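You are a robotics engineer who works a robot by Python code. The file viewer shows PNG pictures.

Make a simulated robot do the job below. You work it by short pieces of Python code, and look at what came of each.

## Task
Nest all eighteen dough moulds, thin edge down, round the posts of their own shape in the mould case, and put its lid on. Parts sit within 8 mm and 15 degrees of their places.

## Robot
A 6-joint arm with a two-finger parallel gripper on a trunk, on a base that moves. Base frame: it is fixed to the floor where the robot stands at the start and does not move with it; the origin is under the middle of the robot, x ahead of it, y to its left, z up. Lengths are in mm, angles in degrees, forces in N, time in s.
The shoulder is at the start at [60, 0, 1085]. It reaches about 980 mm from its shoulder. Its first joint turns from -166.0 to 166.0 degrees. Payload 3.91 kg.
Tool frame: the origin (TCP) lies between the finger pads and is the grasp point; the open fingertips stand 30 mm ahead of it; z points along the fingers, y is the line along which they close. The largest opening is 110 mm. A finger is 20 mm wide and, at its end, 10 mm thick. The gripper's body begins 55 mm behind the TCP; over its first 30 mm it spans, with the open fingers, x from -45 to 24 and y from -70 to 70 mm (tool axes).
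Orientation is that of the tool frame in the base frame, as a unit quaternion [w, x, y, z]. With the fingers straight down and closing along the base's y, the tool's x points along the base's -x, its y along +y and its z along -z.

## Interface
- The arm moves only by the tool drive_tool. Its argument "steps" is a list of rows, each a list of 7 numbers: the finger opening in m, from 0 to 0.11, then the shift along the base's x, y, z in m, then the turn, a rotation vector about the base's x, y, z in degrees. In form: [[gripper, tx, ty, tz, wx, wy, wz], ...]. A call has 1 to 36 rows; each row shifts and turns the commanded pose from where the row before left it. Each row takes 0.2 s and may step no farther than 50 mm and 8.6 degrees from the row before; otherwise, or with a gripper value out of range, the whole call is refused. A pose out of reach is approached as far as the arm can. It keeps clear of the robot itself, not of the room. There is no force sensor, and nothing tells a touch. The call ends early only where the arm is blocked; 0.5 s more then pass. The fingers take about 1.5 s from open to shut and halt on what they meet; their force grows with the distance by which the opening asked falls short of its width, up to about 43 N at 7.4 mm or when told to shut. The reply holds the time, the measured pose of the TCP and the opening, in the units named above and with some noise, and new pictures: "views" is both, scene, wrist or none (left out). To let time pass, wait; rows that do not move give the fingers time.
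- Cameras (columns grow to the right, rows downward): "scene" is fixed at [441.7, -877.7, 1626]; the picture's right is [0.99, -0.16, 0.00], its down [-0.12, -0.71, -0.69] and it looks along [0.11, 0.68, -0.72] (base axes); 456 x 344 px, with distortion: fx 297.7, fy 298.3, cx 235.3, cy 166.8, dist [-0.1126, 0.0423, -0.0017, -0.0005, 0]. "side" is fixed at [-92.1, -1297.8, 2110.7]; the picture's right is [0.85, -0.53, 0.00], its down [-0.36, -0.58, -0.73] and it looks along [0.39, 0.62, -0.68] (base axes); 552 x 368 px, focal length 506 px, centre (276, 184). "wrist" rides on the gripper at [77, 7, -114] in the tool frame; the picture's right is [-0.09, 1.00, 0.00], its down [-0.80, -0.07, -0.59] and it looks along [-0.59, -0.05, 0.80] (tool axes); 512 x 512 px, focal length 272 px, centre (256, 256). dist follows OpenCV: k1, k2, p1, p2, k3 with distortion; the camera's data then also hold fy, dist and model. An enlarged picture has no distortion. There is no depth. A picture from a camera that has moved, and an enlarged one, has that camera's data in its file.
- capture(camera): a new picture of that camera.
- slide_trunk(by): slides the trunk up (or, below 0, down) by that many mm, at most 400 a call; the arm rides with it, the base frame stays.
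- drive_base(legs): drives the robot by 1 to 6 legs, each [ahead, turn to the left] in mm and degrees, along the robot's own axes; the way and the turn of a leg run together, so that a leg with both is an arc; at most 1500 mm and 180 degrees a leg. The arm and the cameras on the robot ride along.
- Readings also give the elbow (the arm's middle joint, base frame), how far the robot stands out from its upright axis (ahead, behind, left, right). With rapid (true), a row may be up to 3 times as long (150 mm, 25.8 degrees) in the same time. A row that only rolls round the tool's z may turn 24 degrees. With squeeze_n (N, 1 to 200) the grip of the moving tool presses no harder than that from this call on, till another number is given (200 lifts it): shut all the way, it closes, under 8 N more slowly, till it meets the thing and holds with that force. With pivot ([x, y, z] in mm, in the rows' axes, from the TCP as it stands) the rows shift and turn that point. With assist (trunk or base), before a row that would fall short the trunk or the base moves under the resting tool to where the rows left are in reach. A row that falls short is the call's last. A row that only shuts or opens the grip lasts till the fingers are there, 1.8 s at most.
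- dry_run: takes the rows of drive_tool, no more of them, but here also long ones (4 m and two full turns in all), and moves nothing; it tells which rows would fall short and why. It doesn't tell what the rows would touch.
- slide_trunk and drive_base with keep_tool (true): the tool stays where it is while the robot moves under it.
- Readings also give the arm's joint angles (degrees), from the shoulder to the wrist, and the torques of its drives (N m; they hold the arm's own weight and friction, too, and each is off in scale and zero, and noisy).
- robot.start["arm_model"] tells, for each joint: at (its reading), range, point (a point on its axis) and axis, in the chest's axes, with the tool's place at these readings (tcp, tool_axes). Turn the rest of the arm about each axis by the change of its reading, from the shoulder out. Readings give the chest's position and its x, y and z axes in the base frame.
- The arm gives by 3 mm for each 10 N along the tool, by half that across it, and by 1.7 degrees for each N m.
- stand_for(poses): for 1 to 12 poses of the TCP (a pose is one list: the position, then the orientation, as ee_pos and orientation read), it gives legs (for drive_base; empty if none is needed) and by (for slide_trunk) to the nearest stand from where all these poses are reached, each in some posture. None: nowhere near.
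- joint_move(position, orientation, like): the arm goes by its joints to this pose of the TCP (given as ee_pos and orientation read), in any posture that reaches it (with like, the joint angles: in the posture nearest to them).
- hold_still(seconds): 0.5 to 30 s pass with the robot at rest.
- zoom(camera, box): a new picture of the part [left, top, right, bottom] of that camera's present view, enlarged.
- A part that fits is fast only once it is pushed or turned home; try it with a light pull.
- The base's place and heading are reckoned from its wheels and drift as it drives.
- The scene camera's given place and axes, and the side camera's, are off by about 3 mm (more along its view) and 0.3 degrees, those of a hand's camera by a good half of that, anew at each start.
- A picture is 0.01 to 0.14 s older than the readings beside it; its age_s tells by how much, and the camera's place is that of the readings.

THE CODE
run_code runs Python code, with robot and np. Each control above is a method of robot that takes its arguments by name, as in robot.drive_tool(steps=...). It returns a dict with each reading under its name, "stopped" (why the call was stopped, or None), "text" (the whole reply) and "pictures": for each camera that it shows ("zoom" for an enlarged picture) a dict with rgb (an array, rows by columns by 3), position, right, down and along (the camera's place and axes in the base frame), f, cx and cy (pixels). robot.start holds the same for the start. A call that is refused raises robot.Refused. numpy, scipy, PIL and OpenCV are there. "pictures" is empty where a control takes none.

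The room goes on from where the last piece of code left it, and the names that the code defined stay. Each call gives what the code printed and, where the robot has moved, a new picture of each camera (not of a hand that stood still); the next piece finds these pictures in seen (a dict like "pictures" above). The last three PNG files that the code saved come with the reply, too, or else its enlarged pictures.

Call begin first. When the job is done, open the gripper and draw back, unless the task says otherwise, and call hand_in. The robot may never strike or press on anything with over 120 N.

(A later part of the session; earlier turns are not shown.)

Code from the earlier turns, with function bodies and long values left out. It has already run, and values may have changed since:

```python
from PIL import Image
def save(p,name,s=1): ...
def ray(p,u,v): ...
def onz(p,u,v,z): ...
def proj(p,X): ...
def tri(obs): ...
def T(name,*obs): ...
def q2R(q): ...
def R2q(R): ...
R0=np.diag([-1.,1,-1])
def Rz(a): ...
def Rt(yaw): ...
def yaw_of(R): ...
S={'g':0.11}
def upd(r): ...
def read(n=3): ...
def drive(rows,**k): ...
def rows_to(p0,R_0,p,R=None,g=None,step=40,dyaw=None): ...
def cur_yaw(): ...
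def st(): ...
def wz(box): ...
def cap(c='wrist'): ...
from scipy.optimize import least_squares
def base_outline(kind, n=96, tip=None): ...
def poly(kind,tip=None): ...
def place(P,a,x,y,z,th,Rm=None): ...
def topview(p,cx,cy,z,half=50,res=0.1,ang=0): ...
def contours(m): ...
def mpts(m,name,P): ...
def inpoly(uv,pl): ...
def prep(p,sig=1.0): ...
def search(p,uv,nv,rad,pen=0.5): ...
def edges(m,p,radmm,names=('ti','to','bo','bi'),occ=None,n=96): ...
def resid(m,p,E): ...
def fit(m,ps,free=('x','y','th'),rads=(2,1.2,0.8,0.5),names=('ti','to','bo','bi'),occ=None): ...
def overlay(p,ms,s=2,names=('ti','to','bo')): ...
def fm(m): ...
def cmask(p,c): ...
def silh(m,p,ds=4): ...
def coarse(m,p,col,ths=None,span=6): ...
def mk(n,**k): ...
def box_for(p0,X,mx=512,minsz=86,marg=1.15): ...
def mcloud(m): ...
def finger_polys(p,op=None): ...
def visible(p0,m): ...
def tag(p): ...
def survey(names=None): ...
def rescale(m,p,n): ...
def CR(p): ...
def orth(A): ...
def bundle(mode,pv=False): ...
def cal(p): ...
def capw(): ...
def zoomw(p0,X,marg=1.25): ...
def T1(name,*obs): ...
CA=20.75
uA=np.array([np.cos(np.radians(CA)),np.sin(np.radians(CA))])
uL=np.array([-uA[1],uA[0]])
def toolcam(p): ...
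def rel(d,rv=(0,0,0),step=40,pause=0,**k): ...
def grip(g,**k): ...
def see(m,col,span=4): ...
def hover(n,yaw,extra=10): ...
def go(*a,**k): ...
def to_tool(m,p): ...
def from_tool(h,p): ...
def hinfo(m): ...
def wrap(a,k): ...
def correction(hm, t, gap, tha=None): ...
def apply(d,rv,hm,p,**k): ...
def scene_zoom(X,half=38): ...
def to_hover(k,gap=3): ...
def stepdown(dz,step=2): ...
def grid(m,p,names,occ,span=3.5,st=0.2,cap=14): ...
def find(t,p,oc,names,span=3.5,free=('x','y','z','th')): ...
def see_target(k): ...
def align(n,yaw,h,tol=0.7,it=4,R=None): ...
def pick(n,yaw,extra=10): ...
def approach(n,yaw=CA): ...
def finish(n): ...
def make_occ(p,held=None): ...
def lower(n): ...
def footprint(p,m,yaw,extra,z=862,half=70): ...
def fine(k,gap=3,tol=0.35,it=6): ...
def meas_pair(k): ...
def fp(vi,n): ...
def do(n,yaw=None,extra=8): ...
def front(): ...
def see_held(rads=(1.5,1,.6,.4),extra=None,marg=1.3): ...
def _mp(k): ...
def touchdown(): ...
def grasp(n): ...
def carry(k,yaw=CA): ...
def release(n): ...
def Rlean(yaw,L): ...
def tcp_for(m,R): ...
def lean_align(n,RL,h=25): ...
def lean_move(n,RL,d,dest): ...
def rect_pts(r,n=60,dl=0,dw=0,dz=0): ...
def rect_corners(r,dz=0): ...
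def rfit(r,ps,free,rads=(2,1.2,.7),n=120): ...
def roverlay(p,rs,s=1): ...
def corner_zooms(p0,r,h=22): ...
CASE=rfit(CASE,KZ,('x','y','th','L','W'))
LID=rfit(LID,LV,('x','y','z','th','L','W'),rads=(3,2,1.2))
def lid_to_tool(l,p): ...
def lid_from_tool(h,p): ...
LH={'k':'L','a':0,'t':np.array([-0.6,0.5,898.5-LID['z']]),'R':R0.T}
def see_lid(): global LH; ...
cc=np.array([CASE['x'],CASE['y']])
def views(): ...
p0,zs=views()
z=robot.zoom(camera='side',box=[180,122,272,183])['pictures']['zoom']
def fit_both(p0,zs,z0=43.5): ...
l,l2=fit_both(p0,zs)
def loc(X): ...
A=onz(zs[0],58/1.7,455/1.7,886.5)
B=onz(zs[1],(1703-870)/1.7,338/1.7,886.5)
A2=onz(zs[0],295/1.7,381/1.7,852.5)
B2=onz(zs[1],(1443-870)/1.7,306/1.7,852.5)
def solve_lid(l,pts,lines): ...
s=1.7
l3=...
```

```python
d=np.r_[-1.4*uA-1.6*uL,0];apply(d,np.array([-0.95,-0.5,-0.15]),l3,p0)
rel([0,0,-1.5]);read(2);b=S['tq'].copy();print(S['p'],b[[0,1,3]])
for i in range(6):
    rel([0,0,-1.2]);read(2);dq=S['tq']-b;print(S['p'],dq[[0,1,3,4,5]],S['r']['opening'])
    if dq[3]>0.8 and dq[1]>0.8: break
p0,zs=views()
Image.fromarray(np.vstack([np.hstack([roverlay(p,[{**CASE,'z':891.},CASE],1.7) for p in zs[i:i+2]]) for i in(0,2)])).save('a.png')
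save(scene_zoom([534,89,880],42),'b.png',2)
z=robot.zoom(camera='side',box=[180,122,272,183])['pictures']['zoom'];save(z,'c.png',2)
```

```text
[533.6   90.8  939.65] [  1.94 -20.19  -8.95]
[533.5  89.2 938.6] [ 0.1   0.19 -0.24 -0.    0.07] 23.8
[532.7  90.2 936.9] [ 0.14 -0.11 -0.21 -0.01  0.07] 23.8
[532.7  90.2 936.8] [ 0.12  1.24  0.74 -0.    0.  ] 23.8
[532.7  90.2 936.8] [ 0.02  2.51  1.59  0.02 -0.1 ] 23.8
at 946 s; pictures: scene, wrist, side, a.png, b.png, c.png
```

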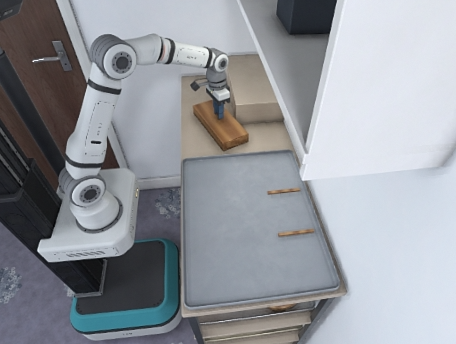

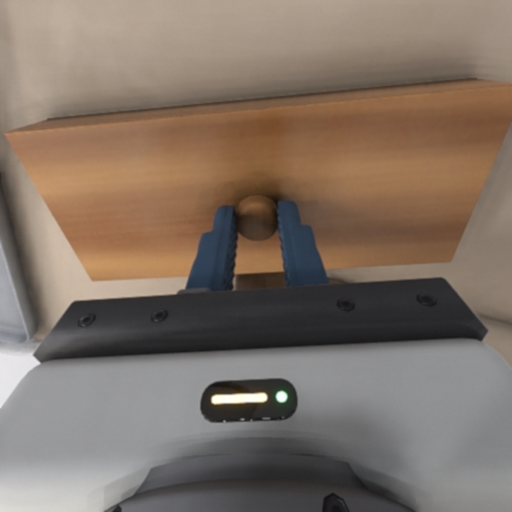

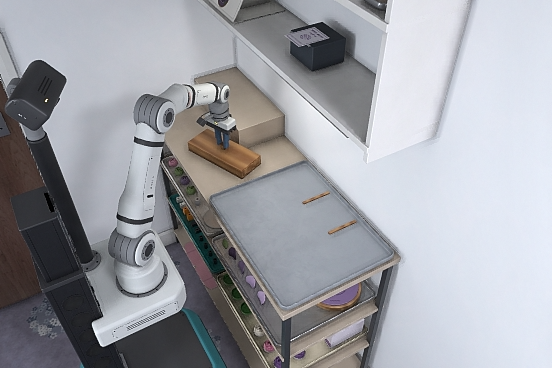

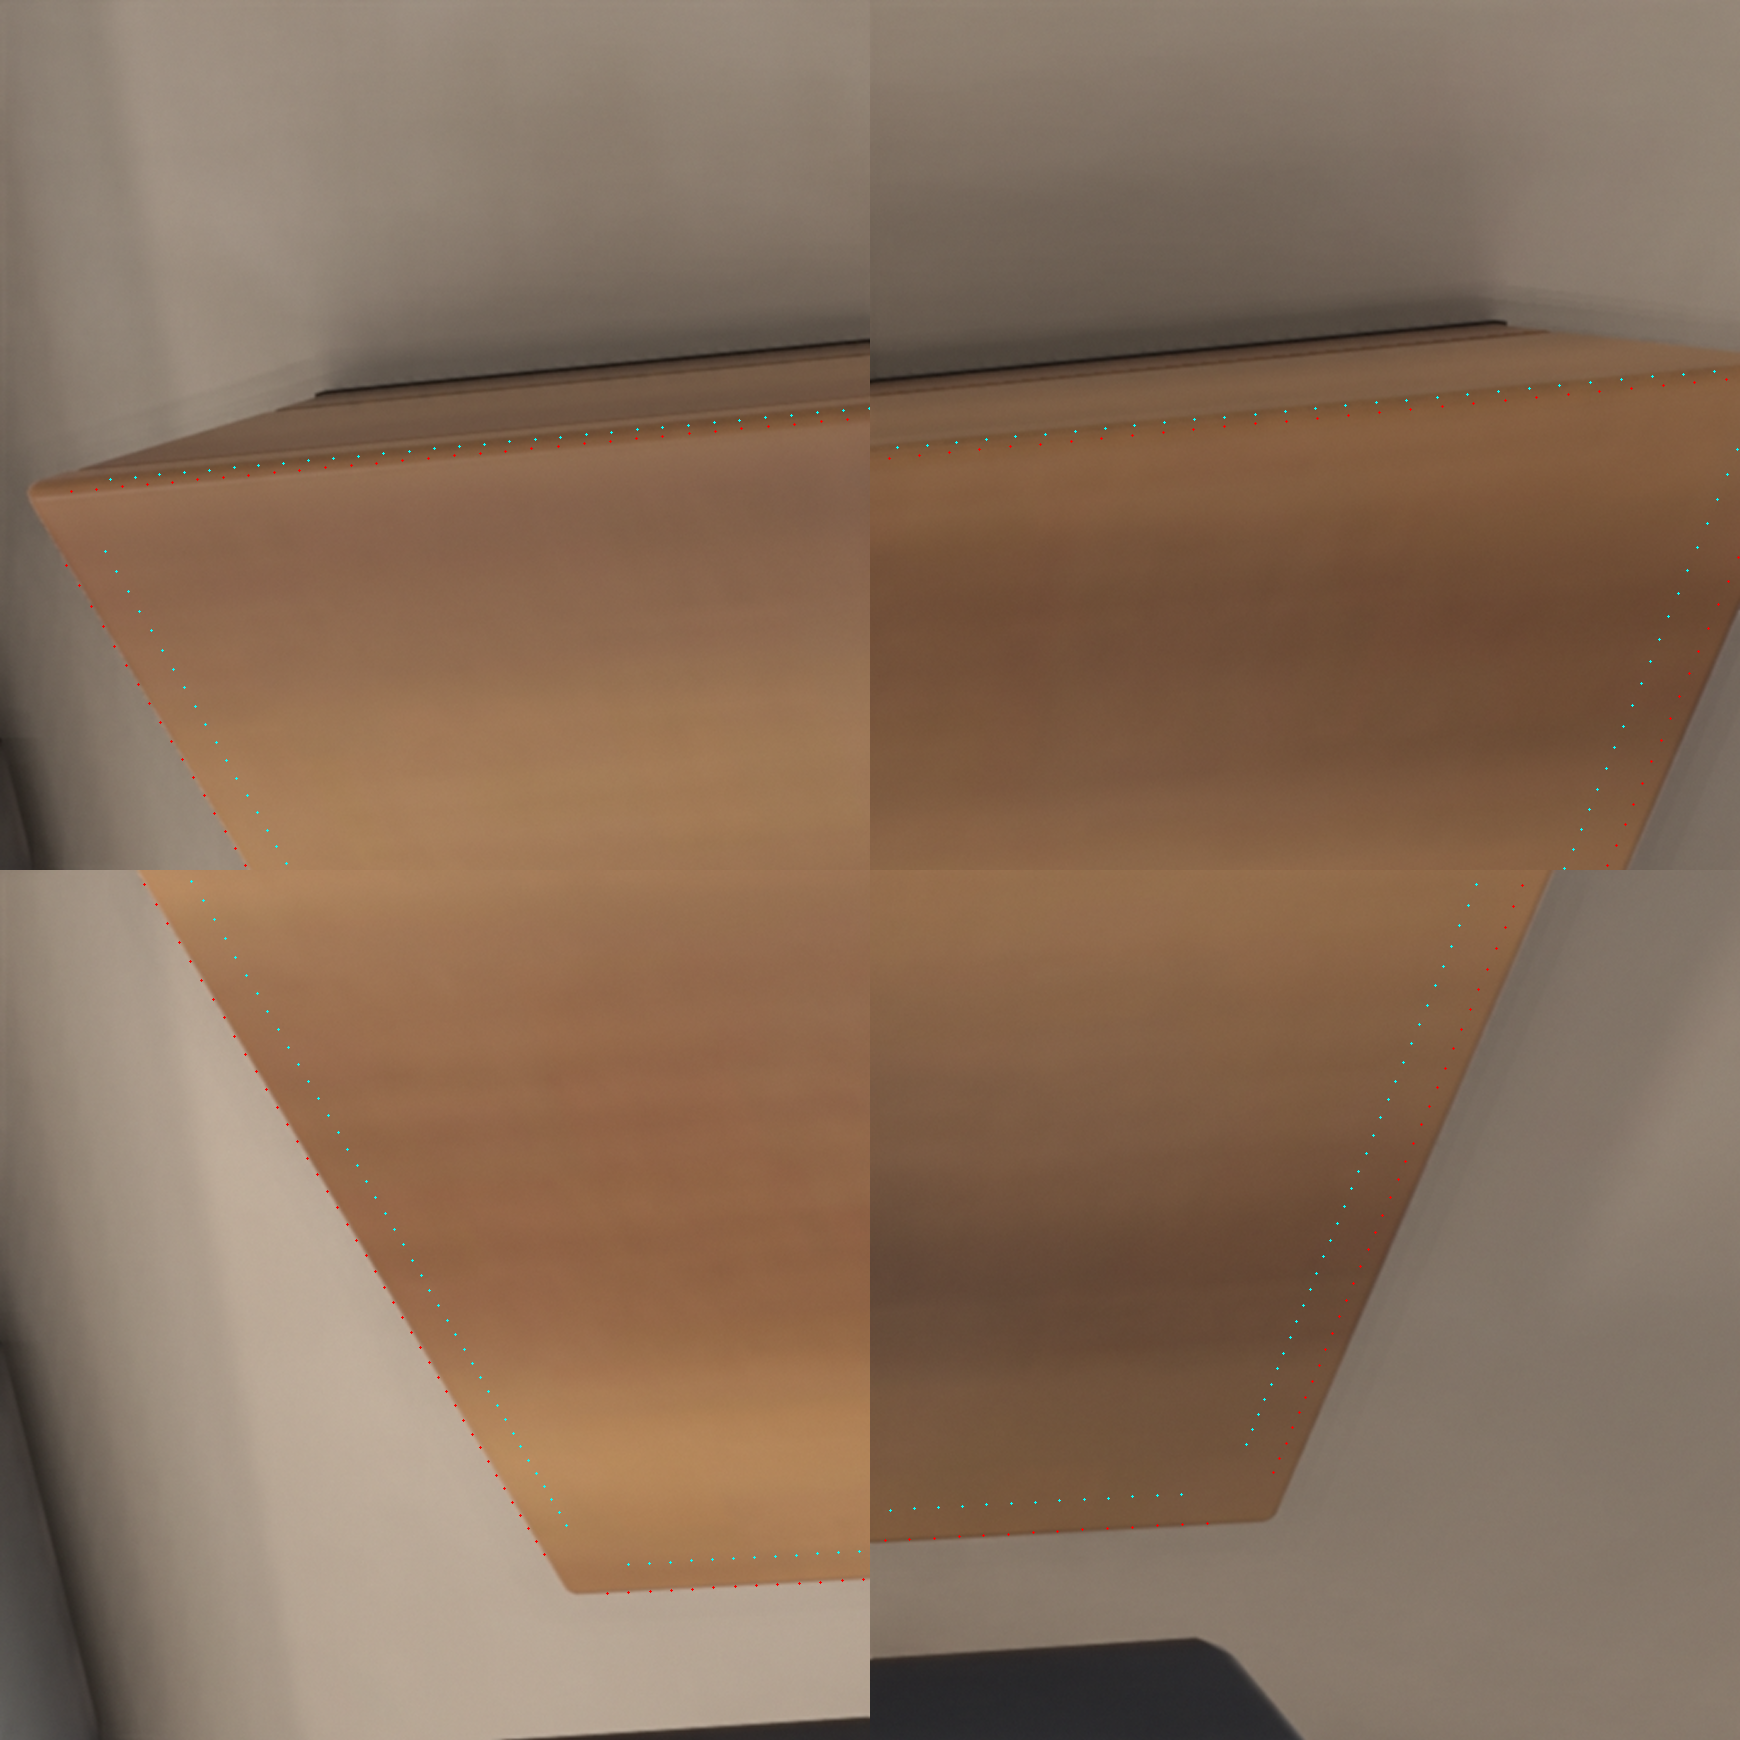

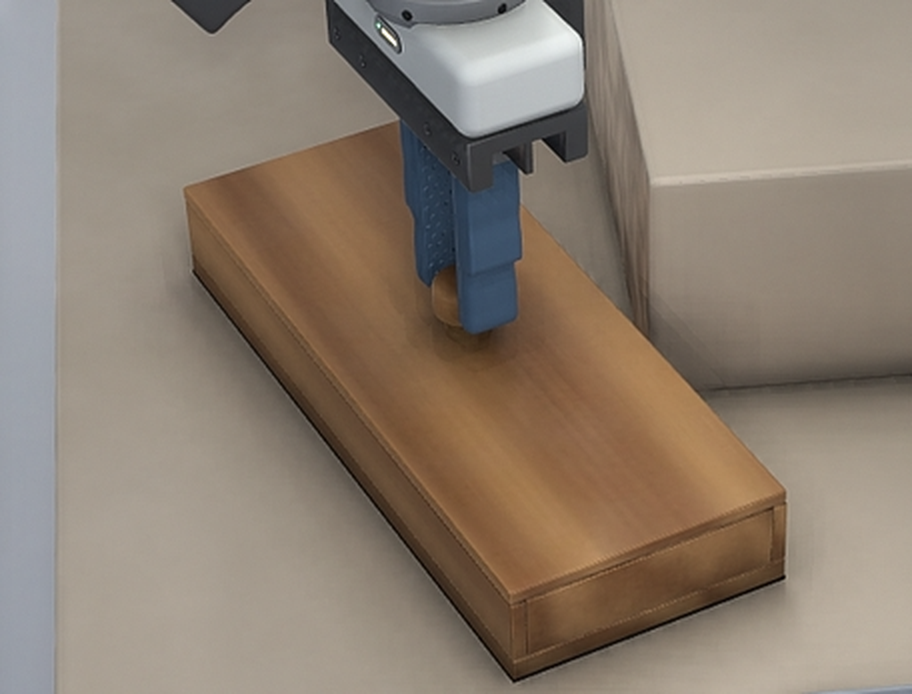

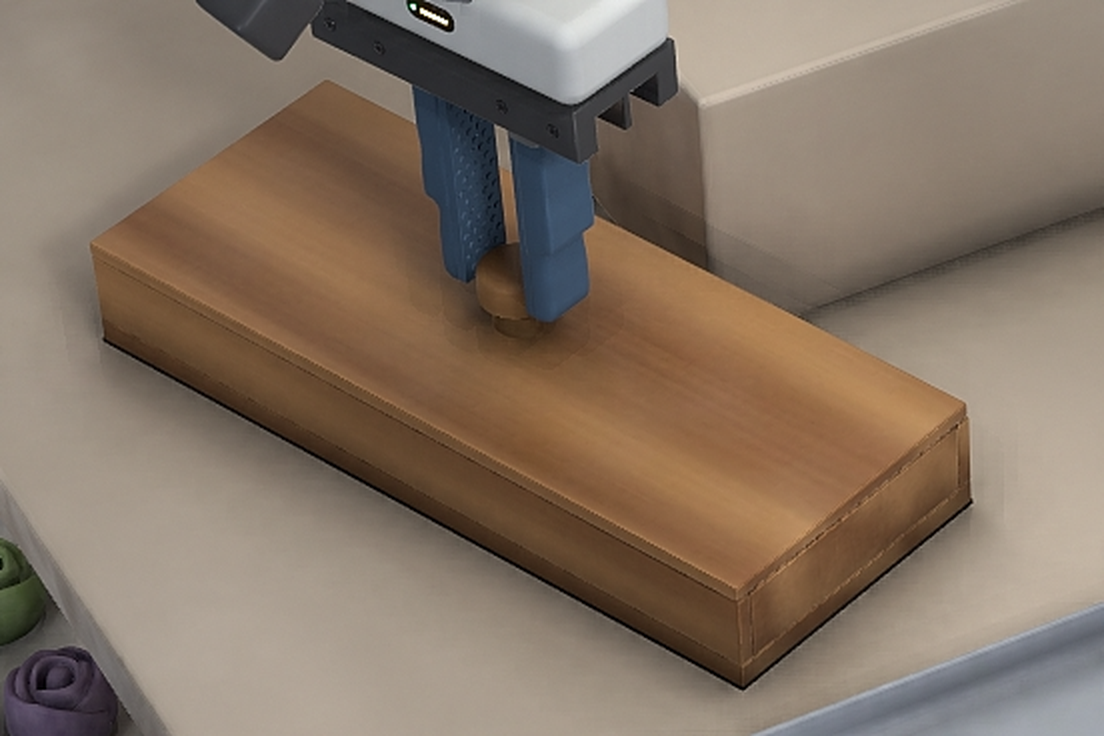

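```python
for i in range(2):
    rel([0,0,-2.0],step=1);read(2);print(S['p'],(S['tq']-b)[[0,1,3]])
rel([0,0,4.5],step=2);read(1);print(S['p'],(S['tq']-b)[[0,1,3]])
grip(0.045);read(1);rel([0,0,25],step=8);go([545,94,1000],CA,g=0.11,step=20);read()
F0=capw();lf={**CASE,'z':891.5,'L':LID['L'],'W':LID['W']};FZ=corner_zooms(F0,lf)
lf=rfit(lf,[F0]+FZ,('x','y','z','th'));print(fm(lf),'offset',loc([lf['x'],lf['y']]));print(fm(rfit(lf,FZ,('x','y','z','th','rx','ry'),rads=(.8,.5))))
go([430,0,1010],10,step=25)
save(scene_zoom([534,89,880],42),'b.png',2)
z=robot.zoom(camera='side',box=[180,122,272,183])['pictures']['zoom'];save(z,'c.png',2)
Image.fromarray(roverlay(F0,[lf],2)).save('a.png')
```

```text
[532.7  90.2 936.8] [0.02 4.41 3.2 ]
[532.7  90.2 936.8] [-0.05  6.41  4.38]
[532.8  90.3 936.8] [0.16 2.69 1.33]
x=533.69 y=90.39 z=891.26 th=20.73 L=137.30 W=55.53 mad=0.14 n=451 offset [-0.4   0.68]
x=533.85 y=89.41 z=891.30 th=20.86 L=137.30 W=55.53 mad=0.13 n=132 rx=0.65 ry=0.10
at 958 s; pictures: scene, wrist, side, b.png, c.png, a.png
```

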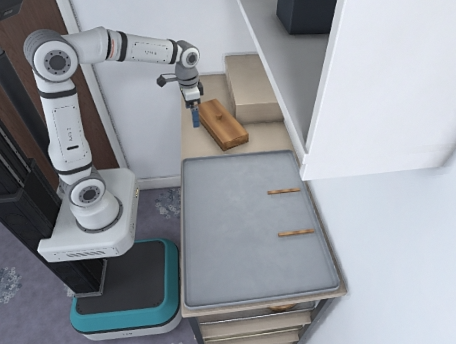

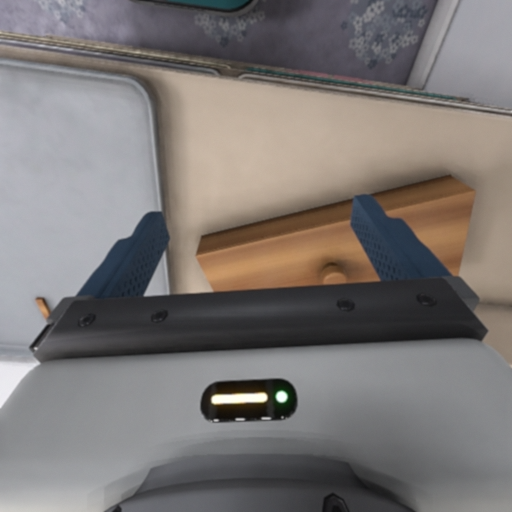

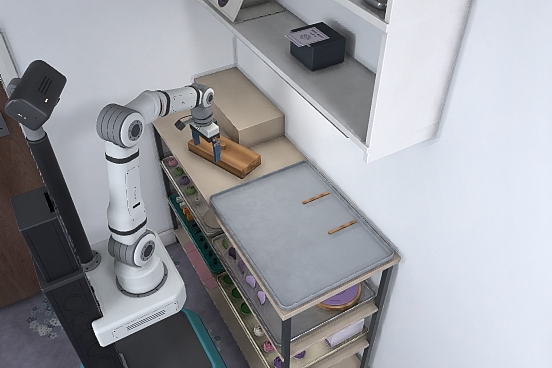

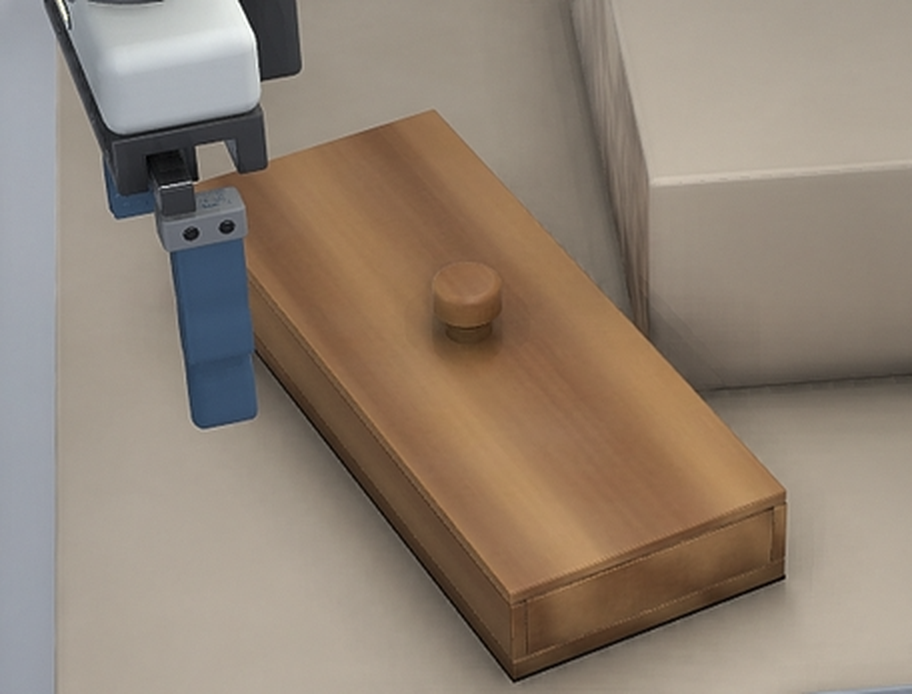

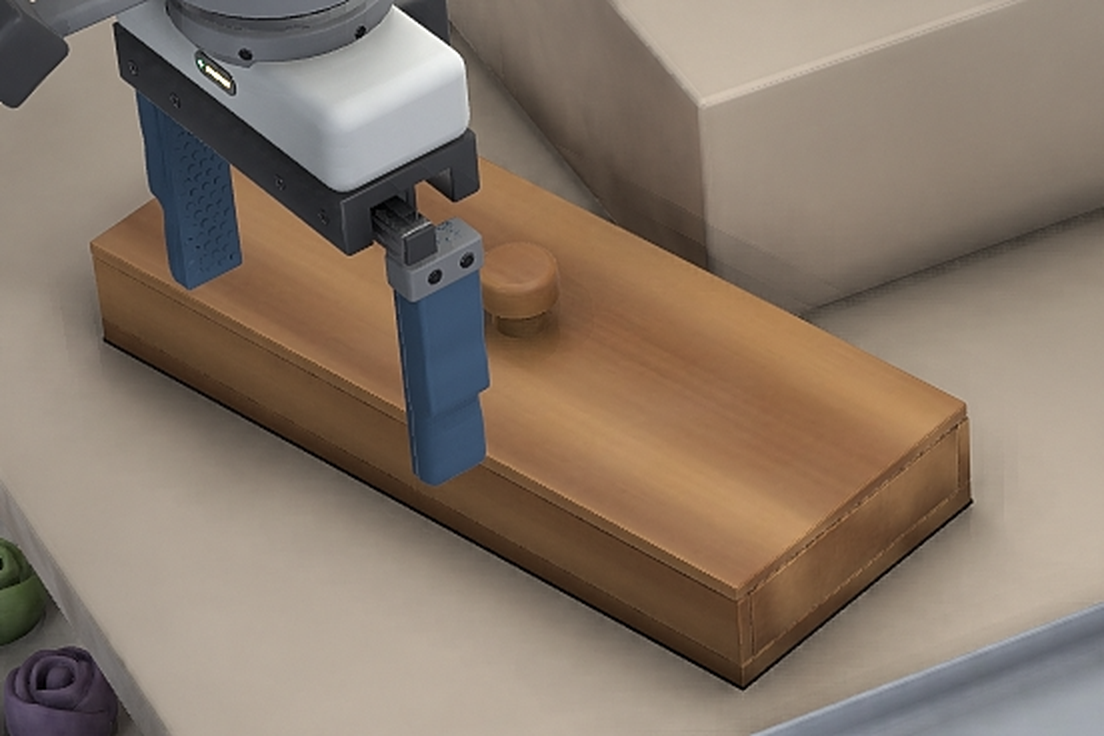

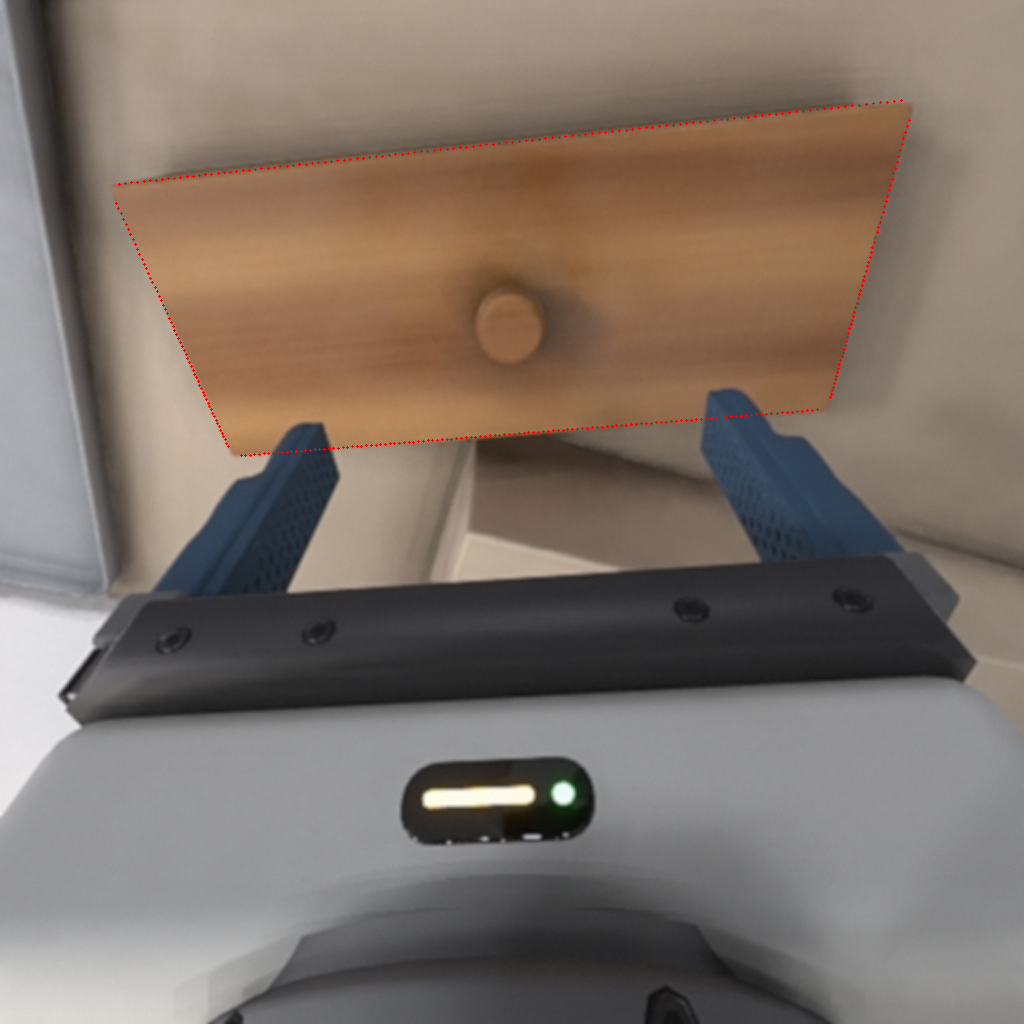

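```python
go([400,-200,1060],0,step=25);robot.hold_still(seconds=2);st()
save(scene_zoom([534,89,880],42),'b.png',2)
```

```text
p [ 400.3 -201.  1059.4] yaw -0.23 tilt [-0.   -0.11] open 110.0 j [ -5.3  -9.8   0.  116.7  -0.1  73.2   4.2] elbow [33.9, -225.7, 1335.4] chest z 936.8
at 963 s; pictures: scene, wrist, side, b.png
```

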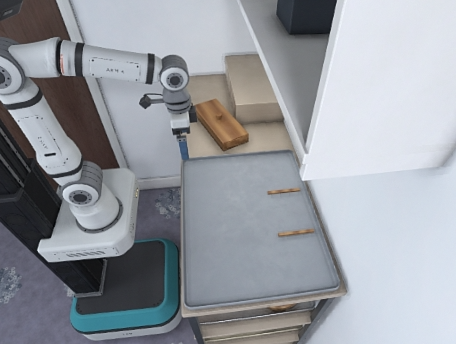

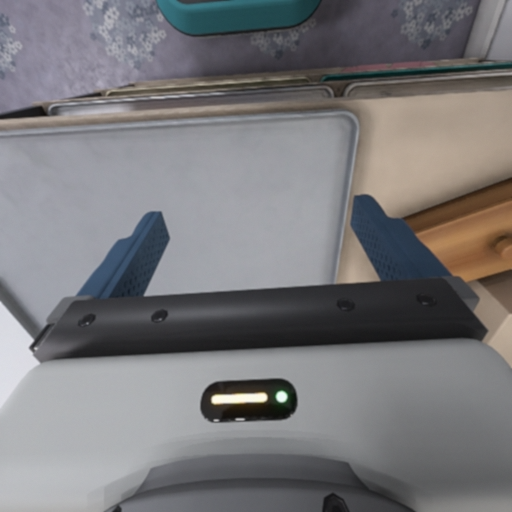

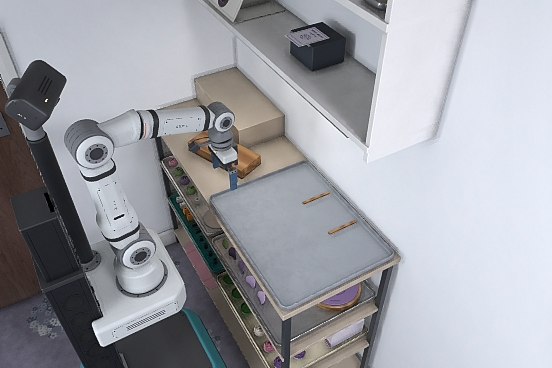

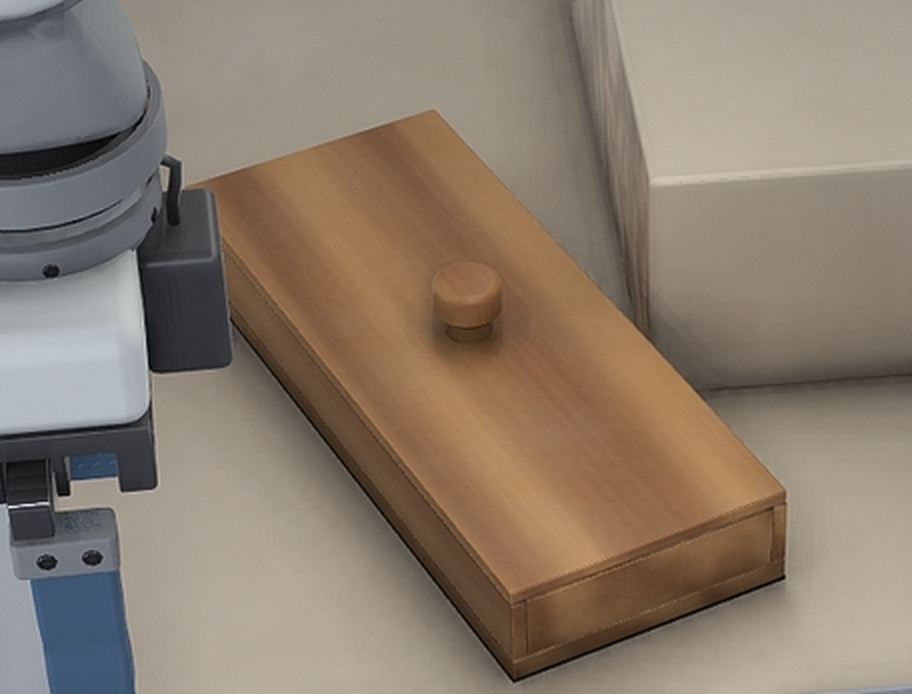

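Request:
hand_in()

```text
Handed in.
```

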